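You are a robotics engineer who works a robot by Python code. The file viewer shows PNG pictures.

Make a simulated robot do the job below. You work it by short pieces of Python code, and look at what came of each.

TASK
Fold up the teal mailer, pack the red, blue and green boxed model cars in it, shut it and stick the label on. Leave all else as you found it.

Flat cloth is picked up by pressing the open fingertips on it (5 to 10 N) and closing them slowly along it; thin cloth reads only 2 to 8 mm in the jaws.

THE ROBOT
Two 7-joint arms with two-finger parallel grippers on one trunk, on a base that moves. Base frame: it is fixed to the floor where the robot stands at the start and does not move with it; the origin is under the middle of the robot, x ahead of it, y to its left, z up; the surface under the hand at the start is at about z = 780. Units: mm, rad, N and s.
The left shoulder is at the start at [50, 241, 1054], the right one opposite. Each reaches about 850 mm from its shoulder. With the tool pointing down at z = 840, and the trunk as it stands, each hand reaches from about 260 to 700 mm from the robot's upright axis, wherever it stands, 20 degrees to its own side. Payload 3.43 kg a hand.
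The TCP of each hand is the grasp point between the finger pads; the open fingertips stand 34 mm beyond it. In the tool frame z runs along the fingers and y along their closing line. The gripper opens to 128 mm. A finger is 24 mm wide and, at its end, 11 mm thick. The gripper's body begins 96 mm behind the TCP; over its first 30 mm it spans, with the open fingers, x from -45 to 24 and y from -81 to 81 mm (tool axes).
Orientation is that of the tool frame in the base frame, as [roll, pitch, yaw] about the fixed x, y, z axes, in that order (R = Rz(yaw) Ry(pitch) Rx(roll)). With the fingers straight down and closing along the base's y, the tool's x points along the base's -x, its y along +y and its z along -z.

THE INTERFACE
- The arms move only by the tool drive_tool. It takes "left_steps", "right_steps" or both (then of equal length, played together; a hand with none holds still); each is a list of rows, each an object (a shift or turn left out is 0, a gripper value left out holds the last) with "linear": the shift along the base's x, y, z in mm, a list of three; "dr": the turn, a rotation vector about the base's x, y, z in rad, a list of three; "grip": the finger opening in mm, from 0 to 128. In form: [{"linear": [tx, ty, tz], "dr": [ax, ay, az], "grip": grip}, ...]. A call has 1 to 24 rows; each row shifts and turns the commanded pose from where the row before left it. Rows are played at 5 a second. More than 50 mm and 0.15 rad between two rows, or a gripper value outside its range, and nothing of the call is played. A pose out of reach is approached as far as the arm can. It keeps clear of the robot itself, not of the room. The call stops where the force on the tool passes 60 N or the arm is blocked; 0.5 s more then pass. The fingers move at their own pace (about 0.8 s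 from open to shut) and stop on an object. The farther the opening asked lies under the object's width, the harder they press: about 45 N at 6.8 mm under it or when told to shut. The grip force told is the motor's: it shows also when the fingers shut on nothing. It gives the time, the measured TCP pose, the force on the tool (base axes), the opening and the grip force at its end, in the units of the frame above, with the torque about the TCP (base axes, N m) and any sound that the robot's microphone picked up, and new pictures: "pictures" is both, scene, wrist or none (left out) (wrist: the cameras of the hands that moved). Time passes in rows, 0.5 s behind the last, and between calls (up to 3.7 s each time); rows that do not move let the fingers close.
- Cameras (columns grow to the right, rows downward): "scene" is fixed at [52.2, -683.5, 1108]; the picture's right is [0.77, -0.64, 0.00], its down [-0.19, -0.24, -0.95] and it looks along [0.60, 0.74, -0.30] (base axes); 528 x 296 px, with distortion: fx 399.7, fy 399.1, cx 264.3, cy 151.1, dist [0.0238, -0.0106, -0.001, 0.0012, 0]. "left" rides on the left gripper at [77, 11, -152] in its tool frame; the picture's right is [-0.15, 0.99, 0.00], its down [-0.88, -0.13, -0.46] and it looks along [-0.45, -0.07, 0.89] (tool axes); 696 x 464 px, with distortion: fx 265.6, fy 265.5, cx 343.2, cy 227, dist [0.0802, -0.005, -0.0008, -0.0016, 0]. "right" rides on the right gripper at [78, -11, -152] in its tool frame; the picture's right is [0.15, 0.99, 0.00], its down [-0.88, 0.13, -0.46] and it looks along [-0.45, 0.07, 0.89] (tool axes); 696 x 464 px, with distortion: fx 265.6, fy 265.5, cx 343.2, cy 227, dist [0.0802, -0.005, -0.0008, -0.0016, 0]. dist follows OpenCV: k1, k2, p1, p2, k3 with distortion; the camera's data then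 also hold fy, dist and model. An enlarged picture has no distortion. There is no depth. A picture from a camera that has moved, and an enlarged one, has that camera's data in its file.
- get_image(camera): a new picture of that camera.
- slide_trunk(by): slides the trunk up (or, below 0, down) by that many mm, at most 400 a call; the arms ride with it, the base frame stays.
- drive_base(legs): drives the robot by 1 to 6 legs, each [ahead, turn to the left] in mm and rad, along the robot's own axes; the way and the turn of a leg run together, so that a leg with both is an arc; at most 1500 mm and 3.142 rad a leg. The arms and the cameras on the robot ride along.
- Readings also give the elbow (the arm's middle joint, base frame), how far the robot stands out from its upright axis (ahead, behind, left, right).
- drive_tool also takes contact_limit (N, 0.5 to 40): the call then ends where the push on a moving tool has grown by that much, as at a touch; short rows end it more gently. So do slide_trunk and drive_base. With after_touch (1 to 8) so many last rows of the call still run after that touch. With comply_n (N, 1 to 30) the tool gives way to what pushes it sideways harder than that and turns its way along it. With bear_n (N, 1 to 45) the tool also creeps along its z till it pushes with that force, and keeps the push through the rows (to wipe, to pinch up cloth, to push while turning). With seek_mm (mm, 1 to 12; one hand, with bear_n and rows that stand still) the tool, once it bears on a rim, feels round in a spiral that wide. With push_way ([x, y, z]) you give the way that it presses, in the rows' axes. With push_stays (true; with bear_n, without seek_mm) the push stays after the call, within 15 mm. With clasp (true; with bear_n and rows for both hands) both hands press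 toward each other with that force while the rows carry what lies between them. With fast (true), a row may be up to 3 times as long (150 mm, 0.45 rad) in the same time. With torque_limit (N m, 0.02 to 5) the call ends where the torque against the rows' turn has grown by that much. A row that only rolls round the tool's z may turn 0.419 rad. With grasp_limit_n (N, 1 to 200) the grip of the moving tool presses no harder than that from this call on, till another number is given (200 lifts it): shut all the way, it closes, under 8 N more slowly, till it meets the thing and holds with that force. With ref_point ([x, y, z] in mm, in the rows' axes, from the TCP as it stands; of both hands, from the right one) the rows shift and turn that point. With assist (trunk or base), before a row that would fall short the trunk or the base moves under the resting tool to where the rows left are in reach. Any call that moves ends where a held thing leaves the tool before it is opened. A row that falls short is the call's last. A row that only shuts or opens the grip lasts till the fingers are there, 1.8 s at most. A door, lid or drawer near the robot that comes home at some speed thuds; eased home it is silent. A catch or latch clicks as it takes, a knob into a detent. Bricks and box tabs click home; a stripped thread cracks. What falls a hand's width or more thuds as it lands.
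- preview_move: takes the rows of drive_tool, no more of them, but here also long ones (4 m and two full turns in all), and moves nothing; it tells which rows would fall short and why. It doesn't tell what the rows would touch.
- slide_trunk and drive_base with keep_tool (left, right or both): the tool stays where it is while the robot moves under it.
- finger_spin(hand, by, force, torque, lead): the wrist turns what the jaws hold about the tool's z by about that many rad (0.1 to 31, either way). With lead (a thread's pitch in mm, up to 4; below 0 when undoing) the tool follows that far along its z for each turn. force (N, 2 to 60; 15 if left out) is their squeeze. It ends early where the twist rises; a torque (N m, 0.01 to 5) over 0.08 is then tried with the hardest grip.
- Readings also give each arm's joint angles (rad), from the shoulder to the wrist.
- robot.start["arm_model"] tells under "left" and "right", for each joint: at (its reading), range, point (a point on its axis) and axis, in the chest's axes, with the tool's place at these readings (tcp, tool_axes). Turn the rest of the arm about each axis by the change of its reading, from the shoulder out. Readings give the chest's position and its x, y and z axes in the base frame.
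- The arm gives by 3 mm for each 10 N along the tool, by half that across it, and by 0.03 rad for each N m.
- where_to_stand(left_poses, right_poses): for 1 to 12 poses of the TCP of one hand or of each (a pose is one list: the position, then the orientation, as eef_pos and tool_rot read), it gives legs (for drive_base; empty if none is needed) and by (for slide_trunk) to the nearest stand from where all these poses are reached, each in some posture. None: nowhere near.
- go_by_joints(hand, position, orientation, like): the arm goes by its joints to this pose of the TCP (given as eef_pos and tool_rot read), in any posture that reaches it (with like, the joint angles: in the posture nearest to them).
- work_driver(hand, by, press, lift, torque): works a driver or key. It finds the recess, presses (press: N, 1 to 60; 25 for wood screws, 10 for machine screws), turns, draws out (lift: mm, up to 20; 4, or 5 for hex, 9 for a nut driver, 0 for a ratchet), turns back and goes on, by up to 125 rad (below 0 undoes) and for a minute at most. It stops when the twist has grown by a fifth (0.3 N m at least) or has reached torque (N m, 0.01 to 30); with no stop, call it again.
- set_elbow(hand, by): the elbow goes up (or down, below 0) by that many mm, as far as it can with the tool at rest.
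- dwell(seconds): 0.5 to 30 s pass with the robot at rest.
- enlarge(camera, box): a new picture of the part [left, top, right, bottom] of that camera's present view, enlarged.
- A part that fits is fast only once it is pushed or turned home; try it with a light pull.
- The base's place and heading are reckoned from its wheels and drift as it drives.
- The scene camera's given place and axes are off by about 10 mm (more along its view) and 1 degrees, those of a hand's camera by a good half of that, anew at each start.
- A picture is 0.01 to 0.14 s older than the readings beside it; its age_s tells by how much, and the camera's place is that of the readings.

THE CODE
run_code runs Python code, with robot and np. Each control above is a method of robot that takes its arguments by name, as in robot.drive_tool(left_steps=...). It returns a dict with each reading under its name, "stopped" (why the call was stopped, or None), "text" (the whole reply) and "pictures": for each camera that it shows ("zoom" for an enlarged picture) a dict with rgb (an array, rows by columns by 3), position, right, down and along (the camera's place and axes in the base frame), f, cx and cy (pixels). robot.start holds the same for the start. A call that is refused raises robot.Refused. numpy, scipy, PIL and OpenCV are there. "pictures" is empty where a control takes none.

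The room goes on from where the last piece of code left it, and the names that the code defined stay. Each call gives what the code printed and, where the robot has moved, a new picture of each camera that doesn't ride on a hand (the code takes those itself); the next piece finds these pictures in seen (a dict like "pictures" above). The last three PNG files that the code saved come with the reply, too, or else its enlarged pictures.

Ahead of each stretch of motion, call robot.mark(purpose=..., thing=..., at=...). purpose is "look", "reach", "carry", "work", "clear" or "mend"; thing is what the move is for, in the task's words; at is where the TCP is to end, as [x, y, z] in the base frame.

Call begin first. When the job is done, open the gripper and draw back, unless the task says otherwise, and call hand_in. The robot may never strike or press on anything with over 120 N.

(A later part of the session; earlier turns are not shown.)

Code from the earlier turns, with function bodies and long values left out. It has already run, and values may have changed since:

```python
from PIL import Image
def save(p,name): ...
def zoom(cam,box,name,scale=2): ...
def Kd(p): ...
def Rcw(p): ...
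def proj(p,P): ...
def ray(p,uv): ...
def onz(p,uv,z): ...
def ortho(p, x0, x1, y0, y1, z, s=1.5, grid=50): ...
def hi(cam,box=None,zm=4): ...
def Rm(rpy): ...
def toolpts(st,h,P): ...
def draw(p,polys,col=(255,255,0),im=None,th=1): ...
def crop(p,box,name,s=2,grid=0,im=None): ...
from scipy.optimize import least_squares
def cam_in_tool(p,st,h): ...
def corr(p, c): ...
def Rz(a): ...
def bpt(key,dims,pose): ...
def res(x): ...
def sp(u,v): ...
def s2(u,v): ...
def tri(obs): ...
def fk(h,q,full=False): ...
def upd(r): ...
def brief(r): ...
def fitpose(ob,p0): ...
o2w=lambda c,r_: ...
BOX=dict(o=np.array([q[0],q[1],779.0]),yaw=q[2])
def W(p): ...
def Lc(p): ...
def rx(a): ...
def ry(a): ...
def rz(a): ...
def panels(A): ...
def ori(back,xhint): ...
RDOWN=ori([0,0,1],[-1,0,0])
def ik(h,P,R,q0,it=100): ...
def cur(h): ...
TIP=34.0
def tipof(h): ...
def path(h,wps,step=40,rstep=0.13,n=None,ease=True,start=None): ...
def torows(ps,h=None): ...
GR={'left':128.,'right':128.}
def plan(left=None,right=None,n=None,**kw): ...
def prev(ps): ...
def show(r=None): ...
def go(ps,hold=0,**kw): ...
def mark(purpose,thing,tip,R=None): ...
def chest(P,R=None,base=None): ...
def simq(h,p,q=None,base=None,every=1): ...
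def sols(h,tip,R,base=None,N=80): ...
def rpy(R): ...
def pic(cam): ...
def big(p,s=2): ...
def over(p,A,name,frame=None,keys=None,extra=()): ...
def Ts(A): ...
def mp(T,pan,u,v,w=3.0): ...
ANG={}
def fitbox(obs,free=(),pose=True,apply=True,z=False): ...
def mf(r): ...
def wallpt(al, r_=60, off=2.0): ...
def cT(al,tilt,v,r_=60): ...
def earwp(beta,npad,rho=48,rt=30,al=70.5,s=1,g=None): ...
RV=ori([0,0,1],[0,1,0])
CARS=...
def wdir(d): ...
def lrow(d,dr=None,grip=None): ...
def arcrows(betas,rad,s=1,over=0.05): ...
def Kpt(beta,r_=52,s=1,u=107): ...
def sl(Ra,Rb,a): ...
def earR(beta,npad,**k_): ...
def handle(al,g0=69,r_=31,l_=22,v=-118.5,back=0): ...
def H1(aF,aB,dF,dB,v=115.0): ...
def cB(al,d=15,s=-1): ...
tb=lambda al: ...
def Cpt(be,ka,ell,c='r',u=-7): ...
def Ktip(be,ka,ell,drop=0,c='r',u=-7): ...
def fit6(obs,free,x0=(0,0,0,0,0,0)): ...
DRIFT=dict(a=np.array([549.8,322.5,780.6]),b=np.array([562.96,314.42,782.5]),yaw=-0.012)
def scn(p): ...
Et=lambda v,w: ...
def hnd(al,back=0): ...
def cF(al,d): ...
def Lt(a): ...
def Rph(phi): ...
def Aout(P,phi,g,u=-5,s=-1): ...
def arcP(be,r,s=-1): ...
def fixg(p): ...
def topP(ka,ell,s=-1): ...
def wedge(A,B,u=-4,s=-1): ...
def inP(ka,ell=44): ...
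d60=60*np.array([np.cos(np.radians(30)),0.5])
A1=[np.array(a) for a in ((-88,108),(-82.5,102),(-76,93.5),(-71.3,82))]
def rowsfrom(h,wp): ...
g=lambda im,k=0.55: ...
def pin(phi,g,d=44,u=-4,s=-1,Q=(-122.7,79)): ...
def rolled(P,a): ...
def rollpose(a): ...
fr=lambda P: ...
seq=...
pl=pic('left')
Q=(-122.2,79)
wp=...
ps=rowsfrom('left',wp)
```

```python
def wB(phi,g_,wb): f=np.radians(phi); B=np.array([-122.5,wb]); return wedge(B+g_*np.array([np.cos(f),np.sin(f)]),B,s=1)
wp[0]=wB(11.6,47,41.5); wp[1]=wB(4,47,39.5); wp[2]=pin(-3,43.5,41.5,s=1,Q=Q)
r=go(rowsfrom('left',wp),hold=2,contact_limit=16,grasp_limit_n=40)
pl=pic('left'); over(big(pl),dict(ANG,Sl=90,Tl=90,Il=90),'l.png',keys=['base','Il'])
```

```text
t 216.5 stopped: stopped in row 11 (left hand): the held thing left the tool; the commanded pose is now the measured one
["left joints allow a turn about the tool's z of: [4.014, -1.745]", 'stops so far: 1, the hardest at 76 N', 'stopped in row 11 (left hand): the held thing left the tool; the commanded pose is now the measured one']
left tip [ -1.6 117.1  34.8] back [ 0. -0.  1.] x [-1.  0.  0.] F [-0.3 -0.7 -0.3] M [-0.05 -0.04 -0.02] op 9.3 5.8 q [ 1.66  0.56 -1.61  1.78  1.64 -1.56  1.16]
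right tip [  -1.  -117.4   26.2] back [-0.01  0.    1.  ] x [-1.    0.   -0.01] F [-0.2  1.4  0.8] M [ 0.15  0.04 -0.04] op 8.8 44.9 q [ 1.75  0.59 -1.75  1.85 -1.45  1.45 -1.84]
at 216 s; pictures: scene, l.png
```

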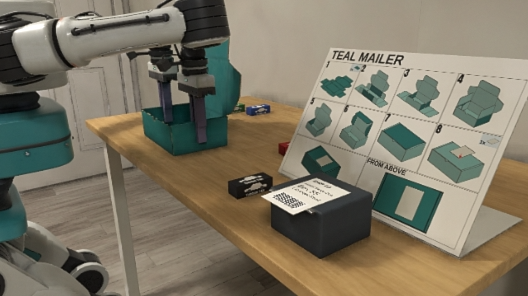

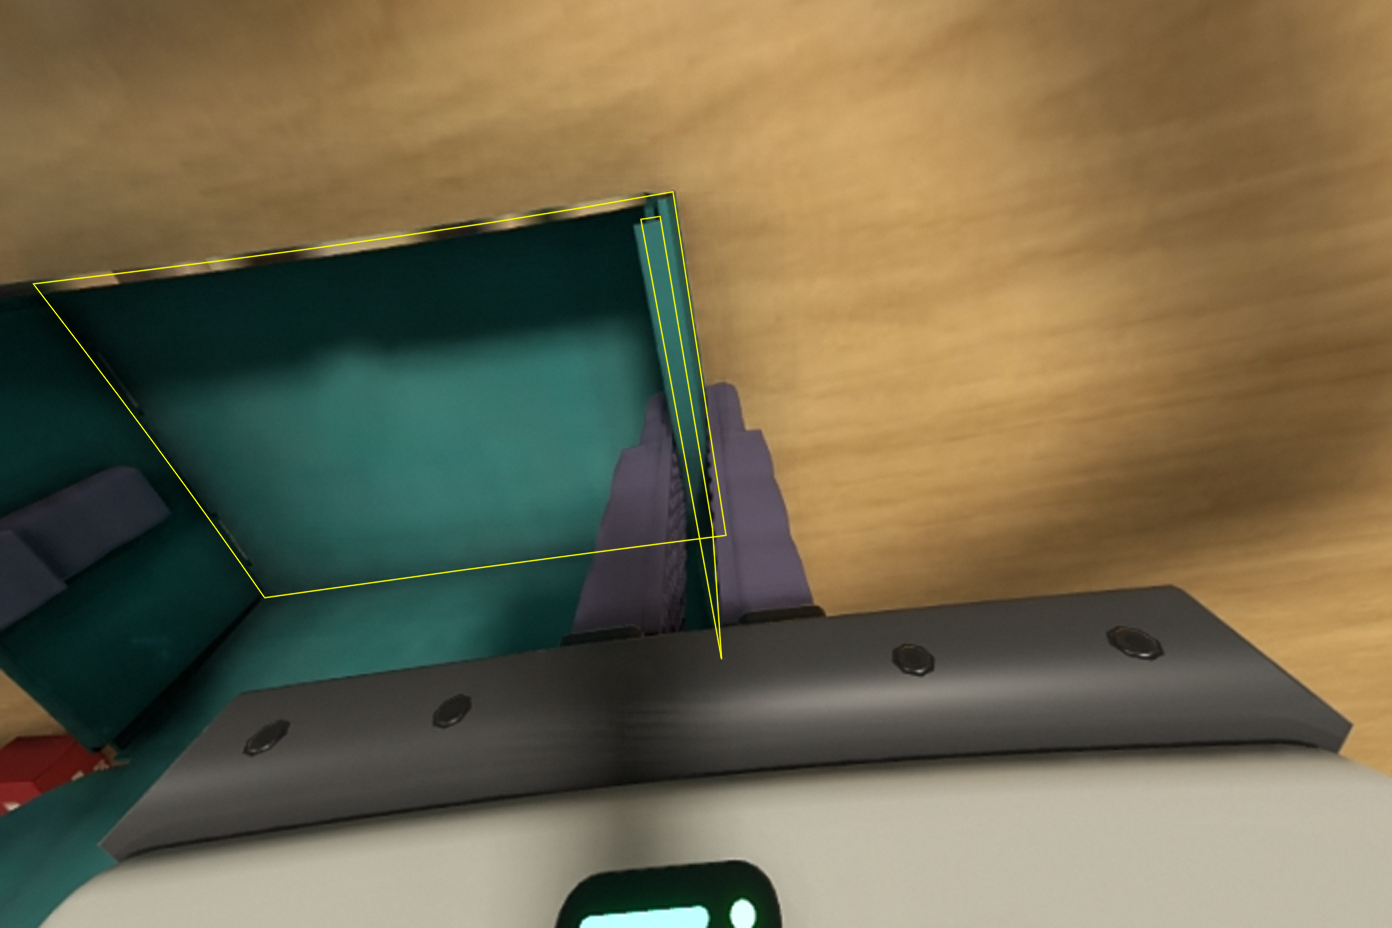

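```python
t,R=tipof('left'); mark('work','left inner wall of the mailer',t-[0,0,5],R)
r=upd(robot.drive_tool(left_steps=[{'grip':0}]+[lrow([0,0,-3])]*5,grasp_limit_n=18,contact_limit=38)); GR['left']=0; show(r)
pl=pic('left'); pr=pic('right'); Image.fromarray(g(big(pl)['rgb'],0.7)).save('l.png'); Image.fromarray(g(big(pr)['rgb'],0.7)).save('r.png')
```

```text
t 218.3 stopped: None
["left joints allow a turn about the tool's z of: [4.014, -1.745]", 'heard: click, click', 'stops so far: 1, the hardest at 76 N']
left tip [ -2.  117.   34.7] back [-0.01 -0.    1.  ] x [-1.    0.   -0.01] F [-4.   4.  27.9] M [ 0.21  0.17 -0.02] op 9.1 27.7 q [ 1.65  0.55 -1.61  1.78  1.63 -1.56  1.16]
right tip [  -1.1 -117.1   26.2] back [-0.01  0.    1.  ] x [-1.    0.   -0.01] F [ 3.  -1.2  1.6] M [0.02 0.13 0.03] op 8.8 45.0 q [ 1.75  0.58 -1.75  1.84 -1.45  1.45 -1.84]
at 218 s; pictures: scene, l.png, r.png
```

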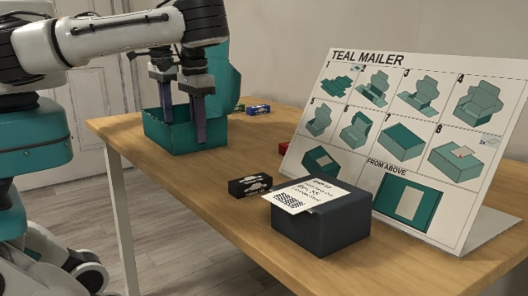

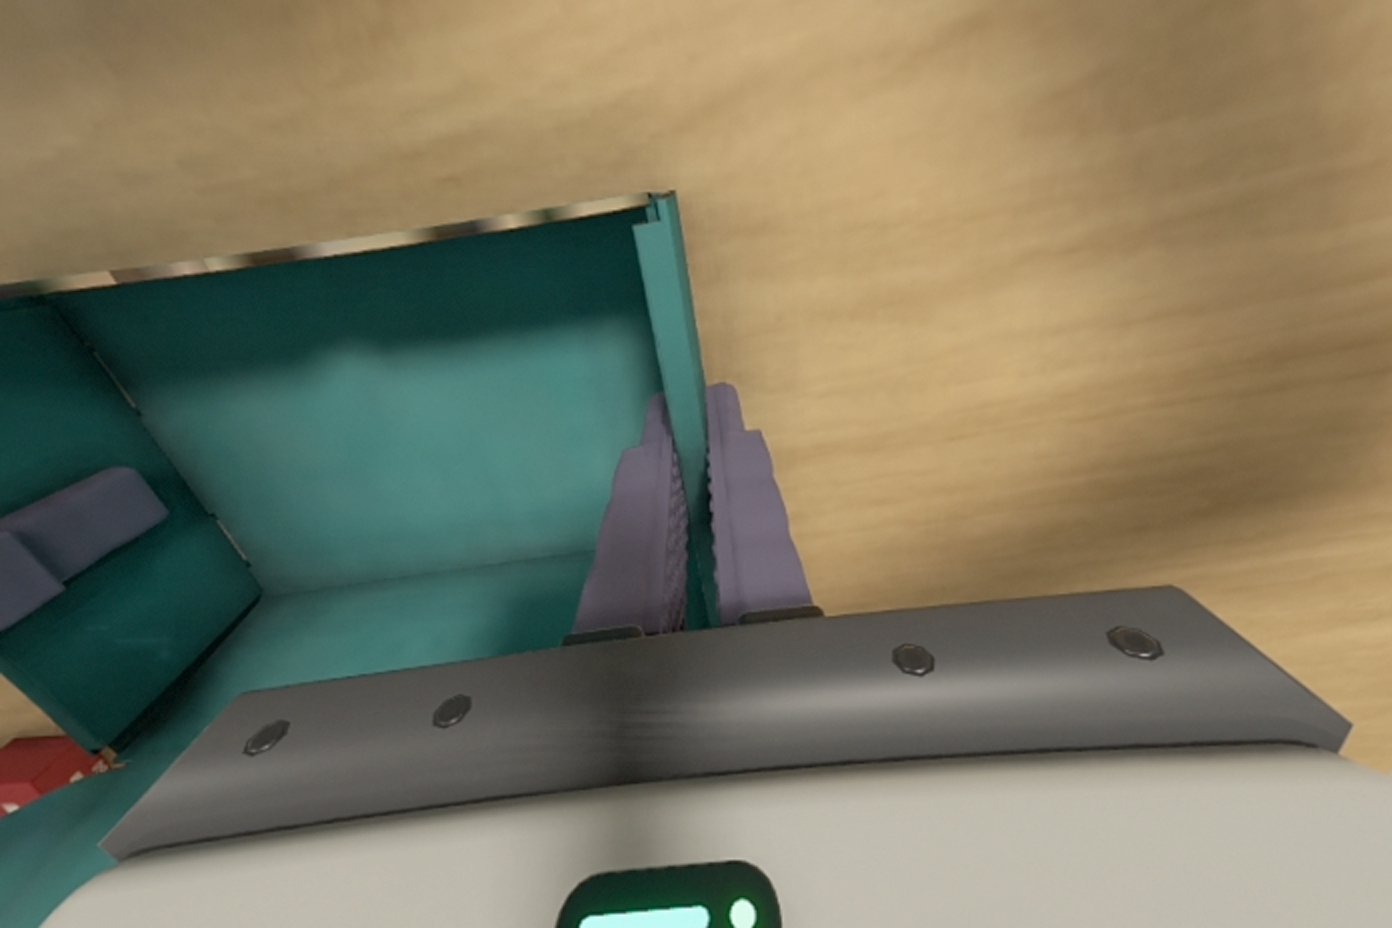

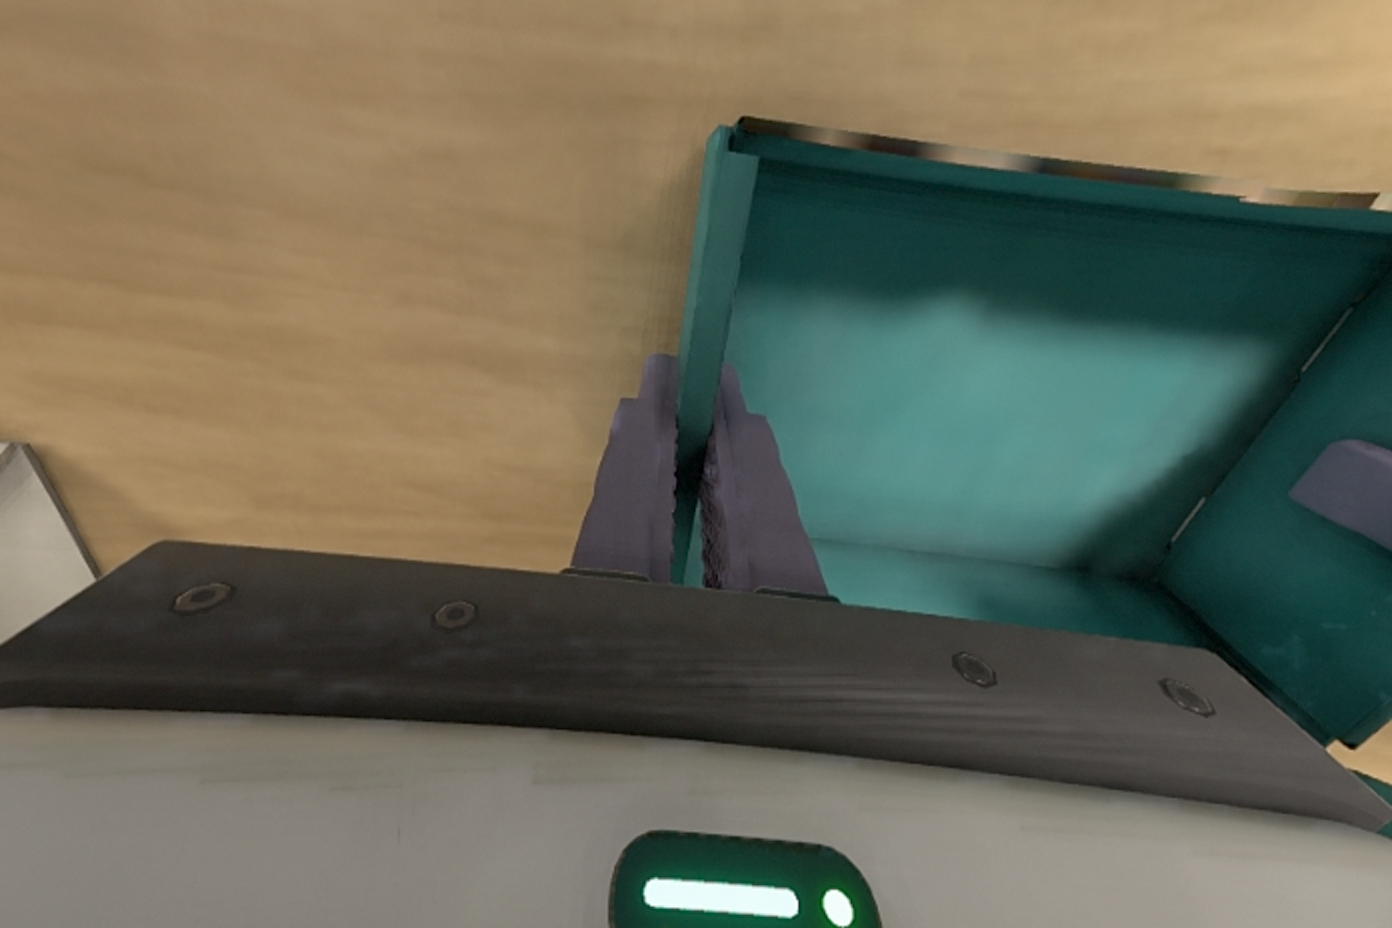

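```python
ANG.update(Sl=90,Tl=90,Il=90,FEl=90,BEl=90,F=88.5,B=86.5)
print(CARS, DRIFT)
zs=scn(robot.enlarge(camera='scene',box=[200,70,376,169])['pictures']['zoom']); b2=big(zs)
polys=[]
for k_,v_ in CARS.items():
    try:
        P=np.array(v_,float); print(k_,Lc(P).round(0)); polys.append(np.r_[P,P[:1]])
    except Exception as e: print(k_,e)
Image.fromarray(draw(b2,polys)).save('s.png')
print(Lc([[620,-62,780],[770,-75,1043],[745,10,813]]).round(0))
```

```text
{'green': array([[868.544, 536.065, 812.   ],
       [950.472, 530.067, 812.   ],
       [949.998, 494.194, 812.   ],
       [867.181, 501.346, 812.   ]]), 'blue': array([[ 913.158,  455.766,  812.   ],
       [1002.07 ,  448.426,  812.   ],
       [ 999.287,  413.765,  812.   ],
       [ 917.646,  422.309,  812.   ]])} {'a': array([549.8, 322.5, 780.6]), 'b': array([562.96, 314.42, 782.5 ]), 'yaw': -0.012}
green [[243. 248.  32.]
 [325. 253.  32.]
 [329. 218.  32.]
 [246. 214.  32.]]
blue [[298. 175.  32.]
 [387. 179.  32.]
 [389. 145.  32.]
 [307. 142.  32.]]
[[  77. -378.    0.]
 [ 227. -371.  263.]
 [ 191. -290.   33.]]
at 218 s; pictures: s.png
```

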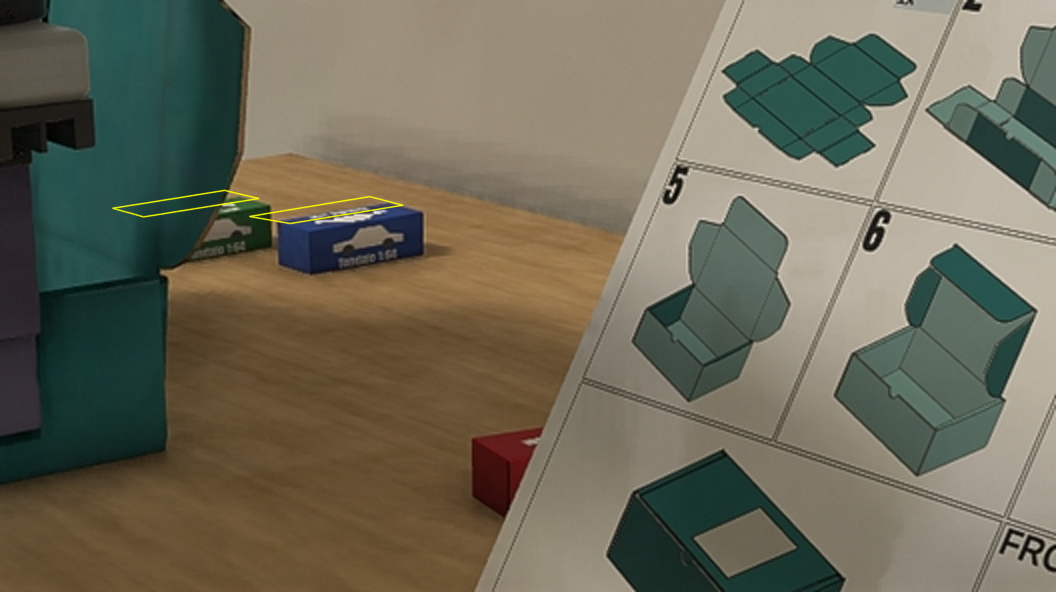

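```python
print('blue bottom',Lc(onz(b2,[(279,265),(310,273),(424,254)],780)).round(0))
print('blue top',Lc(onz(b2,[(277,220),(308,226),(424,207)],813)).round(0))
print('green',Lc(onz(b2,[(271,246),(192,260)],780)).round(0),Lc(onz(b2,[(271,204)],813)).round(0))
print('red',Lc(onz(b2,[(473,497),(504,516)],780)).round(0),Lc(onz(b2,[(472,439),(510,462),(543,428)],813)).round(0))
for k_,v_ in CARS.items():
    P=DRIFT['b']+(v_-DRIFT['a'])@Rz(DRIFT['yaw']).T; print(k_,Lc(P).round(0))
sp=scn(robot.get_image(camera='scene')['pictures']['scene'])
print('card corner',Lc(onz(sp,[(279,174)],780)).round(0))
pr=big(pic('right')); print('card corner R',Lc(onz(pr,[(27,443),(101,577)],782)).round(0))
pl=big(pic('left')); print('red L',Lc(onz(pl,[(17,738),(68,735)],813)).round(0))
Image.fromarray(big(sp)['rgb']).save('s.png')
```

```text
blue bottom [[315. 170.   0.]
 [319. 141.   0.]
 [402. 141.   0.]]
blue top [[303. 150.  33.]
 [309. 124.  33.]
 [393. 127.  33.]]
green [[338. 219.   0.]
 [279. 215.   0.]] [[324. 193.  33.]]
red [[ 158. -260.    0.]
 [ 154. -289.    0.]] [[ 145. -278.   33.]
 [ 140. -313.   33.]
 [ 179. -283.   33.]]
green [[260. 238.  34.]
 [342. 243.  34.]
 [346. 207.  34.]
 [263. 204.  34.]]
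blue [[314. 164.  34.]
 [403. 168.  34.]
 [405. 133.  34.]
 [322. 132.  34.]]
card corner [[  74. -381.    0.]]
card corner R [[  73. -375.    2.]
 [ 143. -372.    2.]]
red L [[ 117. -233.   33.]
 [ 120. -211.   33.]]
at 218 s; pictures: s.png
```

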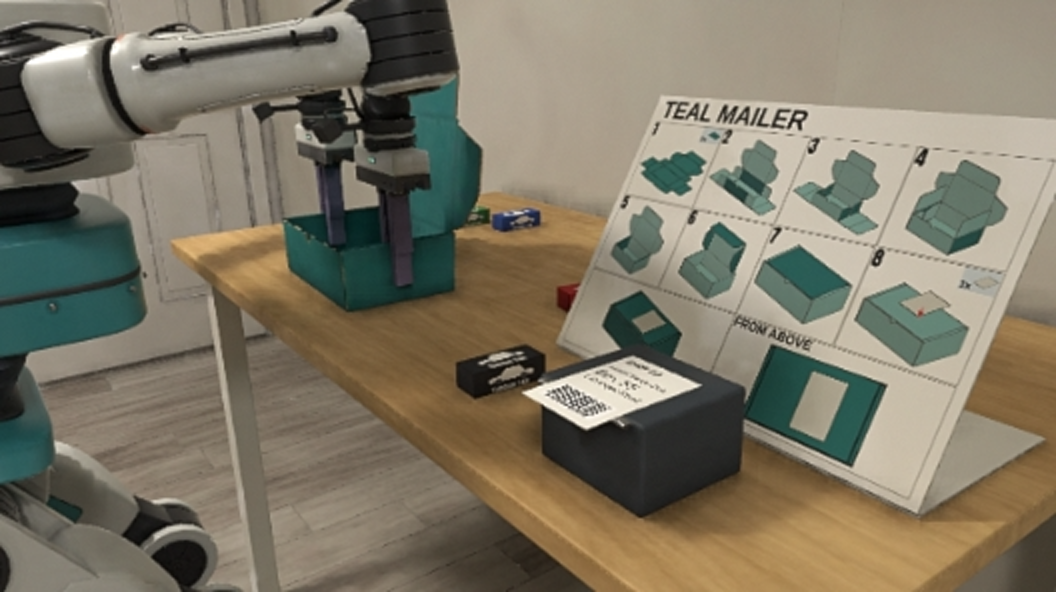

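```python
CW={'green':W([303,223,0]),'blue':W([360,152,0]),'red':W([197,-282,0])}; CY={'green':BOX['yaw']+0.05,'blue':BOX['yaw']+0.03,'red':BOX['yaw']-0.17}
def Rp(pitch,yaw=0): return Rz(yaw)@ry(-pitch)@RDOWN
def test(h,*poses):
    t0,R0=tipof(h); p=[(t0-TIP*R0[:,2],R0,0)]+[(np.array(t,float)-TIP*R[:,2],R,0) for t,R in poses]
    r=robot.preview_move(**{h+'_steps':torows(p)}); print(h,[np.round(t) for t,_ in poses][-1],r['text'])
print(-Rp(30)[:,2])
up=((0,117,110),RDOWN)
for pt,tip in ((15,(298,223,10)),(22,(298,223,10)),(27,(342,152,10)),(30,(342,152,10)),(33,(342,152,10))):
    test('left',up,((100,230,110),Rp(pt)),(tip,Rp(pt)))
for pt,tip in ((22,(15,-55,14)),(30,(7,0,14)),(33,(7,0,14)),(33,(7,-55,14))):
    test('left',up,((tip[0],40,110),Rp(pt)),(tip,Rp(pt)))
test('right',((0,-117,110),RDOWN),((50,-290,110),Rz(-0.17)@RV),((197,-282,8),Rz(-0.17)@RV))
test('right',((0,-117,110),RDOWN),((50,-290,110),Rz(-0.17)@RV),((0,-110,12),RV))
```

```text
[-0.5   -0.     0.866]
left [298 223  10] left hand would fall short: row 3 (row 3: the arm is stretched; short by 26.0 mm and 0.0 rad; no clear posture reaches the last pose from here; it does with the base 100.0 mm ahead and 0.0 to the left; it does with the tool turned by [-0.07, -0.524, 0.0] rad about the base axes; with assist the robot looks for a place from which the rows are in reach)
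left [298 223  10] every row is in reach
left [342 152  10] left hand would fall short: row 3 (row 3: the arm is stretched; short by 21.0 mm and 0.0 rad; no clear posture reaches the last pose from here; it does with the base 100.0 mm ahead and 0.0 to the left; it does with the tool turned by [-0.07, -0.524, 0.0] rad about the base axes; with assist the robot looks for a place from which the rows are in reach)
left [342 152  10] left hand would fall short: row 3 (row 3: the arm is stretched; short by 9.0 mm and 0.0 rad; no clear posture reaches the last pose from here; it does with the base 100.0 mm ahead and 0.0 to the left; it does with the tool turned by [-0.07, -0.524, 0.0] rad about the base axes; with assist the robot looks for a place from which the rows are in reach)
left [342 152  10] every row is in reach
left [ 15 -55  14] every row is in reach
left [ 7  0 14] every row is in reach
left [ 7  0 14] every row is in reach
left [  7 -55  14] every row is in reach
right [ 197 -282    8] every row is in reach
right [   0 -110   12] every row is in reach
at 218 s; pictures: scene
```

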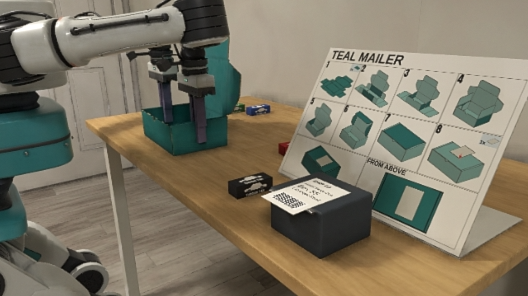

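```python
t,R=tipof('right'); mark('carry','mailer',t+[0,-55,0],R)
dv=[-8,-17,-19,-11]
r=upd(robot.drive_tool(left_steps=[lrow([0,0,13.5])]+[lrow([0,d,0]) for d in dv]+[{}],right_steps=[{}]+[lrow([0,d,0]) for d in dv]+[{}])); show(r)
BOX['o']=W([0,-55,0])
t,R=tipof('right'); mark('clear','mailer',t+[0,0,70],R)
r=upd(robot.drive_tool(left_steps=[{'grip':28}],right_steps=[{'grip':28}],grasp_limit_n=200)); GR.update(left=28,right=28); show(r)
pl=pic('left'); pr=pic('right')
over(big(pl),ANG,'l.png',keys=['base','F','Ir']); over(big(pr),ANG,'r.png',keys=['base','F','Il'])
```

```text
t 220.3 stopped: None
["left joints allow a turn about the tool's z of: [4.189, -1.745]", "right joints allow a turn about the tool's z of: [4.887, -1.047]", 'stops so far: 1, the hardest at 76 N']
left tip [-2.7 63.2 33.1] back [-0.  0.  1.] x [-1.  0. -0.] F [-0.4 -1.7  2.5] M [-0.14 -0.14  0.02] op 9.0 27.5 q [ 1.64  0.4  -1.59  1.71  1.63 -1.56  1.25]
right tip [  -1.4 -172.4   28.2] back [-0.01  0.    1.  ] x [-1.    0.   -0.01] F [-0.1  0.5 -1.1] M [-0.03  0.02 -0.03] op 8.8 44.7 q [ 1.76  0.76 -1.76  1.92 -1.47  1.47 -1.94]
t 221.9 stopped: None
["left joints allow a turn about the tool's z of: [4.189, -1.745]", "right joints allow a turn about the tool's z of: [4.887, -1.047]", 'stops so far: 1, the hardest at 76 N']
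left tip [ -2.9 117.7  33.6] back [ 0. -0.  1.] x [-1.  0.  0.] F [-1.1 -0.  -0.1] M [ 0.01  0.01 -0.01] op 27.7 0.0 q [ 1.64  0.39 -1.59  1.7   1.64 -1.57  1.24]
right tip [  -1.4 -117.4   28.4] back [-0.01  0.01  1.  ] x [-1.    0.   -0.01] F [ 0.1 -0.6  0.5] M [-0.01 -0.01  0.  ] op 27.7 0.1 q [ 1.76  0.76 -1.76  1.92 -1.47  1.47 -1.94]
at 222 s; pictures: scene, l.png, r.png
```

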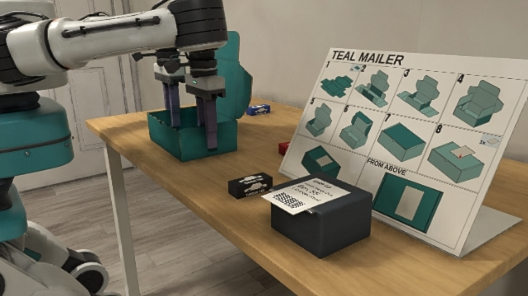

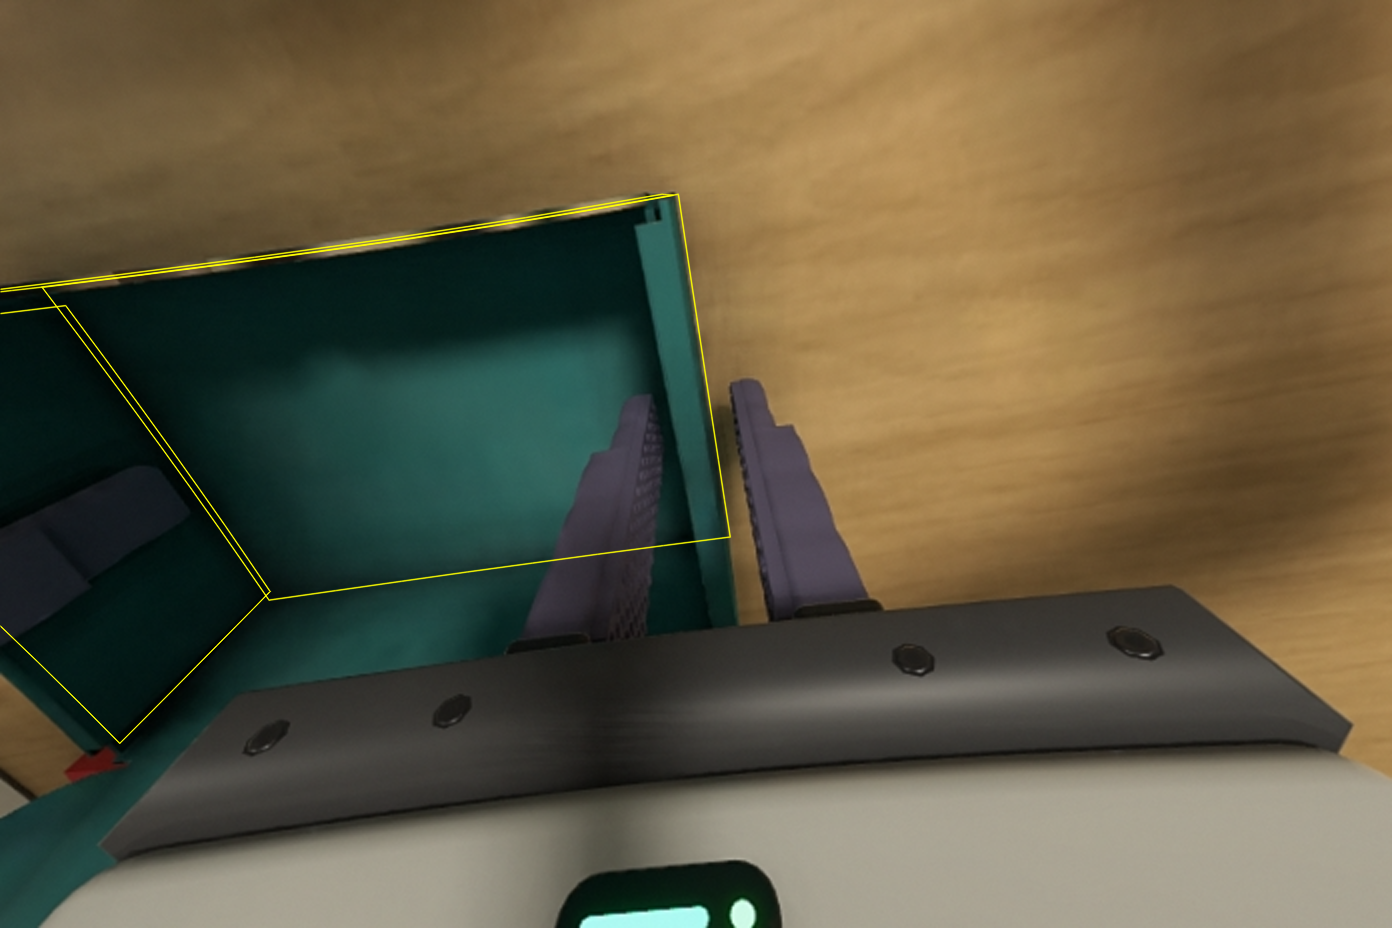

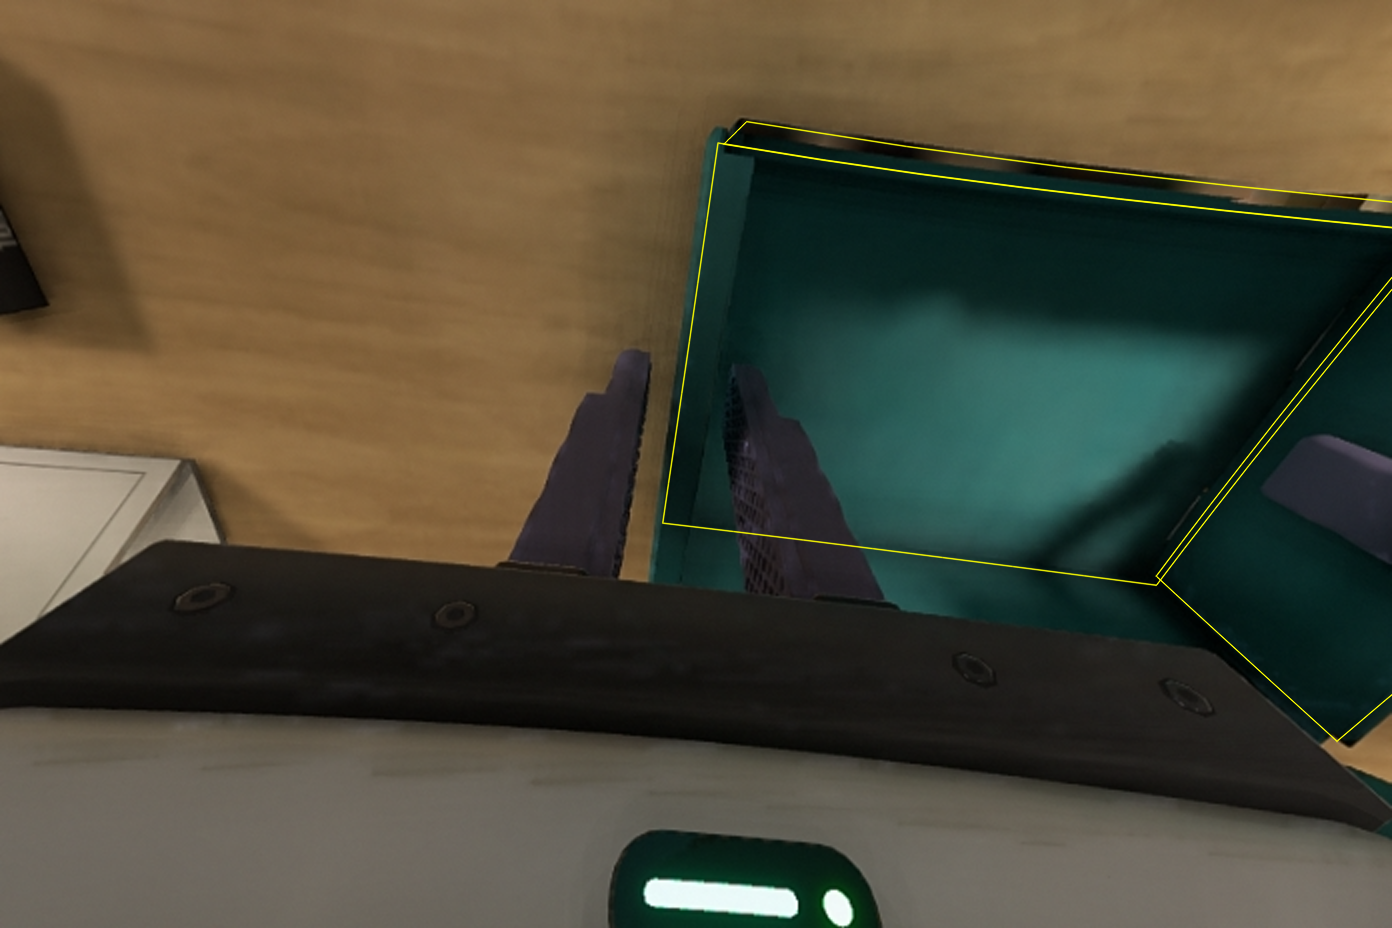

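```python
cg=Lc(CW['green']); cr=Lc(CW['red'])
Rg=Rp(25,0.05); Rr=Rz(-0.17)@RV
gg=np.array([cg[0]-4,cg[1],11]); preG=gg-Rg[:,2]*62
preR=np.array([cr[0],cr[1],70])
tl,Rl=tipof('left'); tr,R0=tipof('right')
wl=[((-3,118,96),Rl,28),((10,190,118),sl(Rl,Rg,0.2),40),((95,262,112),sl(Rl,Rg,0.55),54),((215,277,95),Rg,64),(preG,Rg,64)]
wr=[((-2,-118,96),R0,28),((-16,-175,112),sl(R0,Rr,0.35),40),((15,-226,112),sl(R0,Rr,0.8),70),((110,-232,106),Rr,100),((180,-228,92),Rr,112),(preR,Rr,112)]
ps=plan(left=wl,right=wr,step=45,rstep=0.14); ps={h:fixg(p) for h,p in ps.items()}
prev(ps)
for a,b in zip(ps['left'],ps['right']): print((a[0]+TIP*a[1][:,2]).round(0),round(a[2]),(b[0]+TIP*b[1][:,2]).round(0),b[1][:,0].round(2),round(b[2]))
```

```text
{'left': 19, 'right': 19} every row is in reach
[ -3. 118.  34.] 28 [  -1. -117.   28.] [-1.    0.   -0.01] 28
[ -3. 118.  50.] 28 [  -2. -118.   57.] [-1.    0.   -0.01] 28
[ -3. 118.  77.] 28 [  -2. -118.   94.] [-1.    0.   -0.01] 28
[ -3. 118.  95.] 28 [  -3. -122.  101.] [-0.99  0.11 -0.01] 28
[ -2. 128. 105.] 31 [  -7. -133.  106.] [-0.97  0.23 -0.01] 33
[  2. 155. 113.] 35 [ -11. -147.  110.] [-0.94  0.35 -0.01] 33
[  8. 183. 118.] 39 [ -15. -163.  111.] [-0.89  0.47 -0.01] 38
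[ 16. 203. 118.] 42 [ -16. -175.  112.] [-0.82  0.57 -0.01] 38
[ 32. 223. 117.] 42 [ -15. -185.  112.] [-0.74  0.67 -0.01] 45
[ 53. 240. 115.] 48 [ -13. -195.  112.] [-0.65  0.76 -0.  ] 49
[ 75. 254. 114.] 48 [  -9. -204.  112.] [-0.55  0.83 -0.  ] 54
[ 97. 263. 112.] 54 [  -3. -213.  112.] [-0.45  0.89 -0.  ] 59
[120. 267. 110.] 54 [   4. -220.  112.] [-0.33  0.94 -0.  ] 64
[145. 271. 107.] 58 [  12. -225.  112.] [-0.21  0.98 -0.  ] 69
[171. 275. 103.] 58 [  29. -228.  112.] [-0.09  1.   -0.  ] 78
[196. 276.  99.] 64 [  66. -231.  109.] [ 0.04  1.   -0.  ] 88
[219. 277.  94.] 64 [ 107. -232.  106.] [ 0.16  0.99 -0.  ] 99
[241. 277.  86.] 64 [ 148. -230.  101.] [0.17 0.99 0.  ] 106
[262. 277.  74.] 64 [ 184. -228.   89.] [0.17 0.99 0.  ] 112
[273. 277.  67.] 64 [ 197. -227.   70.] [0.17 0.99 0.  ] 112
at 222 s; pictures: scene
```

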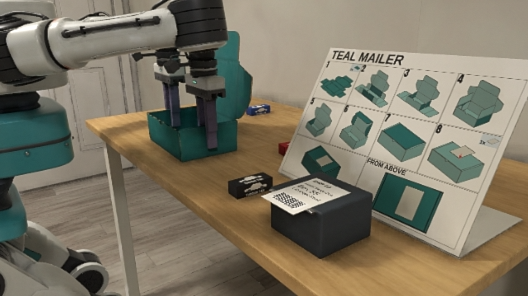

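```python
mark('reach','red and green boxed model cars',preG,Rg)
r=go(ps)
pl=big(pic('left')); pr=big(pic('right'))
def carpoly(c,yaw,L=83,Wd=35,H=29):
    R=Rz(yaw); q=np.array([[-1,-1],[1,-1],[1,1],[-1,1],[-1,-1]])*[L/2,Wd/2]
    return [c+np.c_[q,np.full(5,h)]@R.T for h in(0,H)]
allc=lambda:[p for k_ in CW for p in carpoly(CW[k_],CY[k_])]
Image.fromarray(draw(pl,allc())).save('l.png'); Image.fromarray(draw(pr,allc())).save('r.png')
```

```text
t 226.2 stopped: None
["left joints allow a turn about the tool's z of: [3.491, -2.443]", "right joints allow a turn about the tool's z of: [4.014, -1.92]", 'stops so far: 1, the hardest at 76 N']
left tip [272.6 276.3  65.3] back [-0.42 -0.02  0.91] x [-0.9  -0.05 -0.42] F [ 0.6 -0.2  0.2] M [ 0.03 -0.02  0.02] op 63.7 0.0 q [ 1.61  0.39 -1.52  0.93  1.34 -1.26  0.56]
right tip [ 195.3 -226.    68.5] back [ 0. -0.  1.] x [0.17 0.99 0.  ] F [ 0.5 -0.  -0.2] M [-0.02 -0.   -0.01] op 112.0 0.0 q [ 1.76  0.49 -1.78  0.82 -1.36  1.6  -1.03]
at 226 s; pictures: scene, l.png, r.png
```

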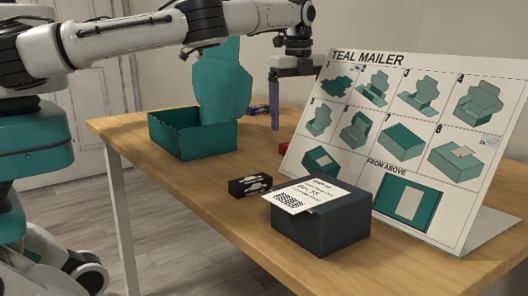

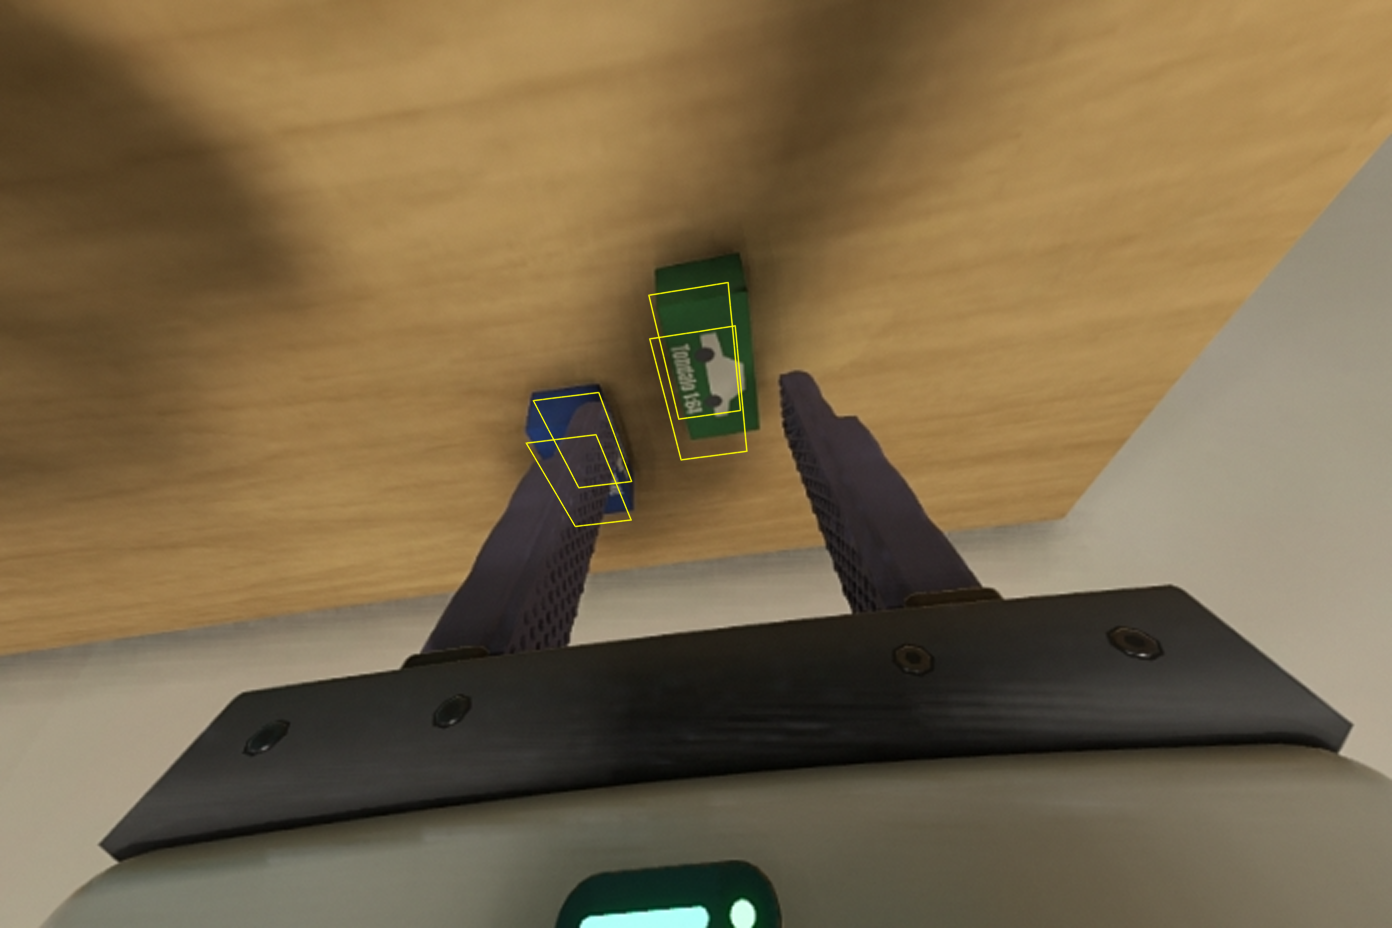

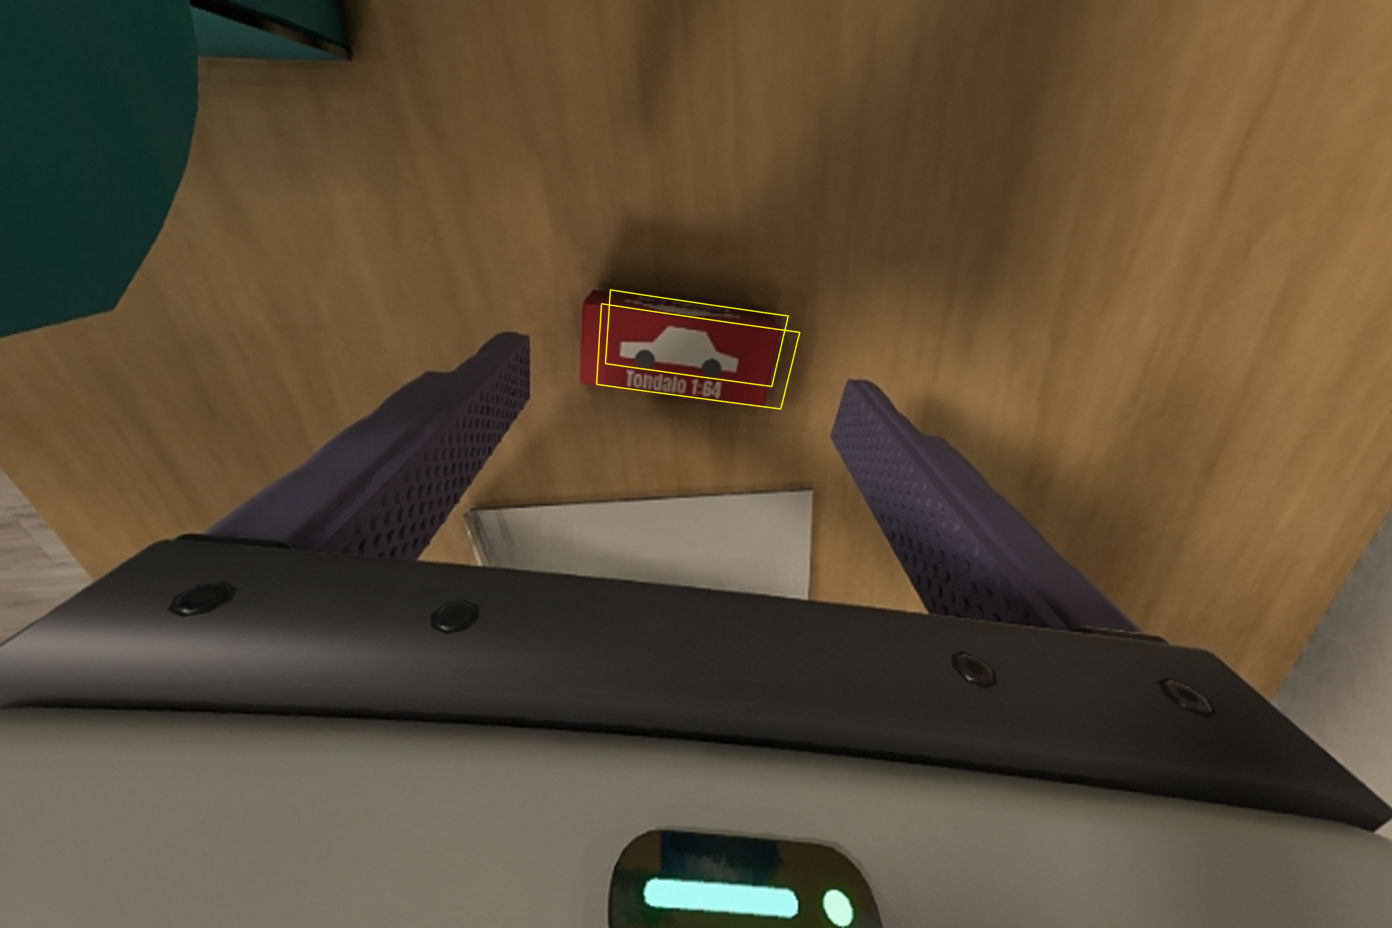

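```python
def fitcar(name,p,obs,dims=(83,35,29),freed=False):
    def f(y):
        d=np.array(dims,float)+(y[3:6] if freed else 0); c=CW[name]+[y[0],y[1],0]; R=Rz(CY[name]+y[2]/100)
        return np.r_[np.concatenate([proj(p,c+R@(np.array(k_)*d*[.5,.5,1]))[0]-uv for k_,uv in obs]),y[3:]*0.3]
    s=least_squares(f,np.zeros(6)); CW[name]=CW[name]+[s.x[0],s.x[1],0]; CY[name]+=s.x[2]/100
    print(name,Lc(CW[name]).round(1),round(CY[name]-BOX['yaw'],3),s.x[3:].round(1),np.abs(s.fun).max().round(1))
fitcar('green',pl,[((-1,-1,0),(655,268)),((-1,1,0),(739,253)),((-1,-1,1),(657,306)),((-1,1,1),(749,291)),((1,-1,1),(690,439)),((1,1,1),(759,430))],freed=True)
fitcar('blue',pl,[((-1,-1,0),(532,392)),((-1,1,0),(599,384)),((-1,-1,1),(526,433)),((1,1,1),(633,510))])
fitcar('red',pr,[((-1,1,1),(583,301)),((-1,-1,1),(581,383)),((1,-1,1),(765,406)),((1,1,1),(783,330)),((-1,1,0),(594,290))],freed=True)
a=draw(pl,allc())[200:560,480:820]; b=draw(pr,allc())[200:560,500:840]
Image.fromarray(g(np.hstack([a,b]),0.7)).resize((1360,720),Image.LANCZOS).save('l.png')
```

```text
green [290.5 283.9   0. ] 0.064 [ 0.7  0.7 -3.2] 1.3
blue [353.3 209.5   0. ] 0.042 [0. 0. 0.] 3.2
red [ 190.1 -226.7    0. ] -0.164 [ 0.7  0.2 -2.2] 0.9
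at 226 s; pictures: l.png
```

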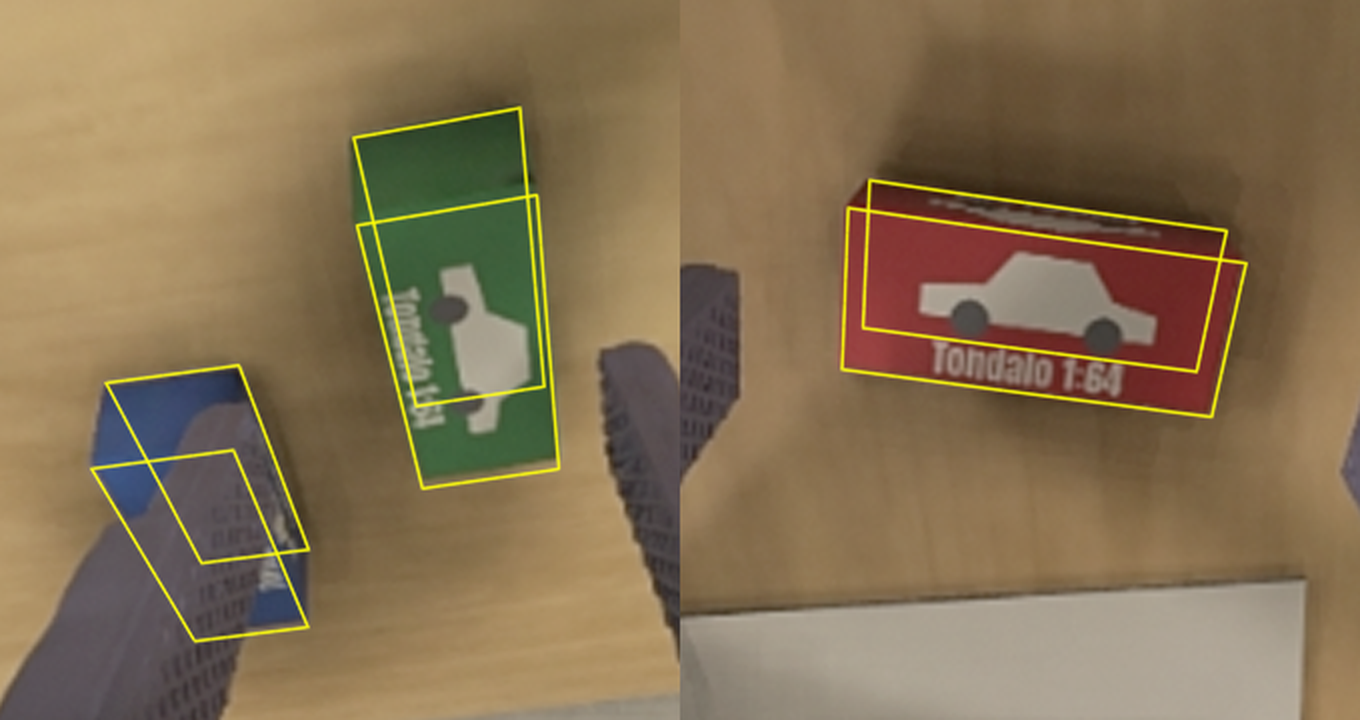

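```python
cg=Lc(CW['green']); cr=Lc(CW['red']); Rg=Rp(25,0.064); Rr=Rz(-0.164)@RV
gg=np.array([cg[0]+3,cg[1],10.5]); gr=np.array([cr[0],cr[1],7])
mark('reach','red and green boxed model cars',gg,Rg)
ps=plan(left=[(gg-Rg[:,2]*28,Rg,58),(gg,Rg,52)],right=[(gr+[0,0,30],Rr,106),(gr,Rr,100)],n=4); ps={h:fixg(p) for h,p in ps.items()}
r=go(ps)
r=upd(robot.drive_tool(left_steps=[{'grip':0}],right_steps=[{'grip':0}],grasp_limit_n=16)); GR.update(left=0,right=0); show(r)
pl=pic('left'); pr=pic('right'); Image.fromarray(np.hstack([pl['rgb'],pr['rgb']])).save('l.png')
```

```text
t 227.5 stopped: None
["left joints allow a turn about the tool's z of: [3.491, -2.443]", "right joints allow a turn about the tool's z of: [4.014, -1.92]", 'stops so far: 1, the hardest at 76 N']
left tip [293.8 284.   12.2] back [-0.43 -0.03  0.9 ] x [-0.9  -0.06 -0.43] F [0.4 0.4 0.4] M [0.03 0.02 0.02] op 51.9 0.1 q [ 1.52  0.31 -1.52  0.75  1.31 -1.16  0.49]
right tip [ 191.5 -228.5    6.5] back [-0.01  0.    1.  ] x [ 0.16  0.99 -0.  ] F [0.2 0.2 0.3] M [ 0.01 -0.02  0.  ] op 99.7 0.1 q [ 1.67  0.54 -1.8   0.91 -1.4   1.48 -1.  ]
t 229.3 stopped: None
["left joints allow a turn about the tool's z of: [3.491, -2.443]", "right joints allow a turn about the tool's z of: [4.014, -1.92]", 'stops so far: 1, the hardest at 76 N']
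left tip [293.9 284.6  12.1] back [-0.42 -0.04  0.91] x [-0.9  -0.06 -0.42] F [-0.1  0.3 -0.1] M [-0.02  0.02  0.03] op 35.3 12.8 q [ 1.52  0.3  -1.52  0.73  1.31 -1.17  0.48]
right tip [ 191.5 -228.5    6.4] back [-0.01  0.    1.  ] x [0.16 0.99 0.  ] F [-0.1 -0.5  0.4] M [ 0.01 -0.01  0.02] op 83.4 13.5 q [ 1.67  0.54 -1.8   0.91 -1.4   1.48 -1.  ]
at 229 s; pictures: scene, l.png
```

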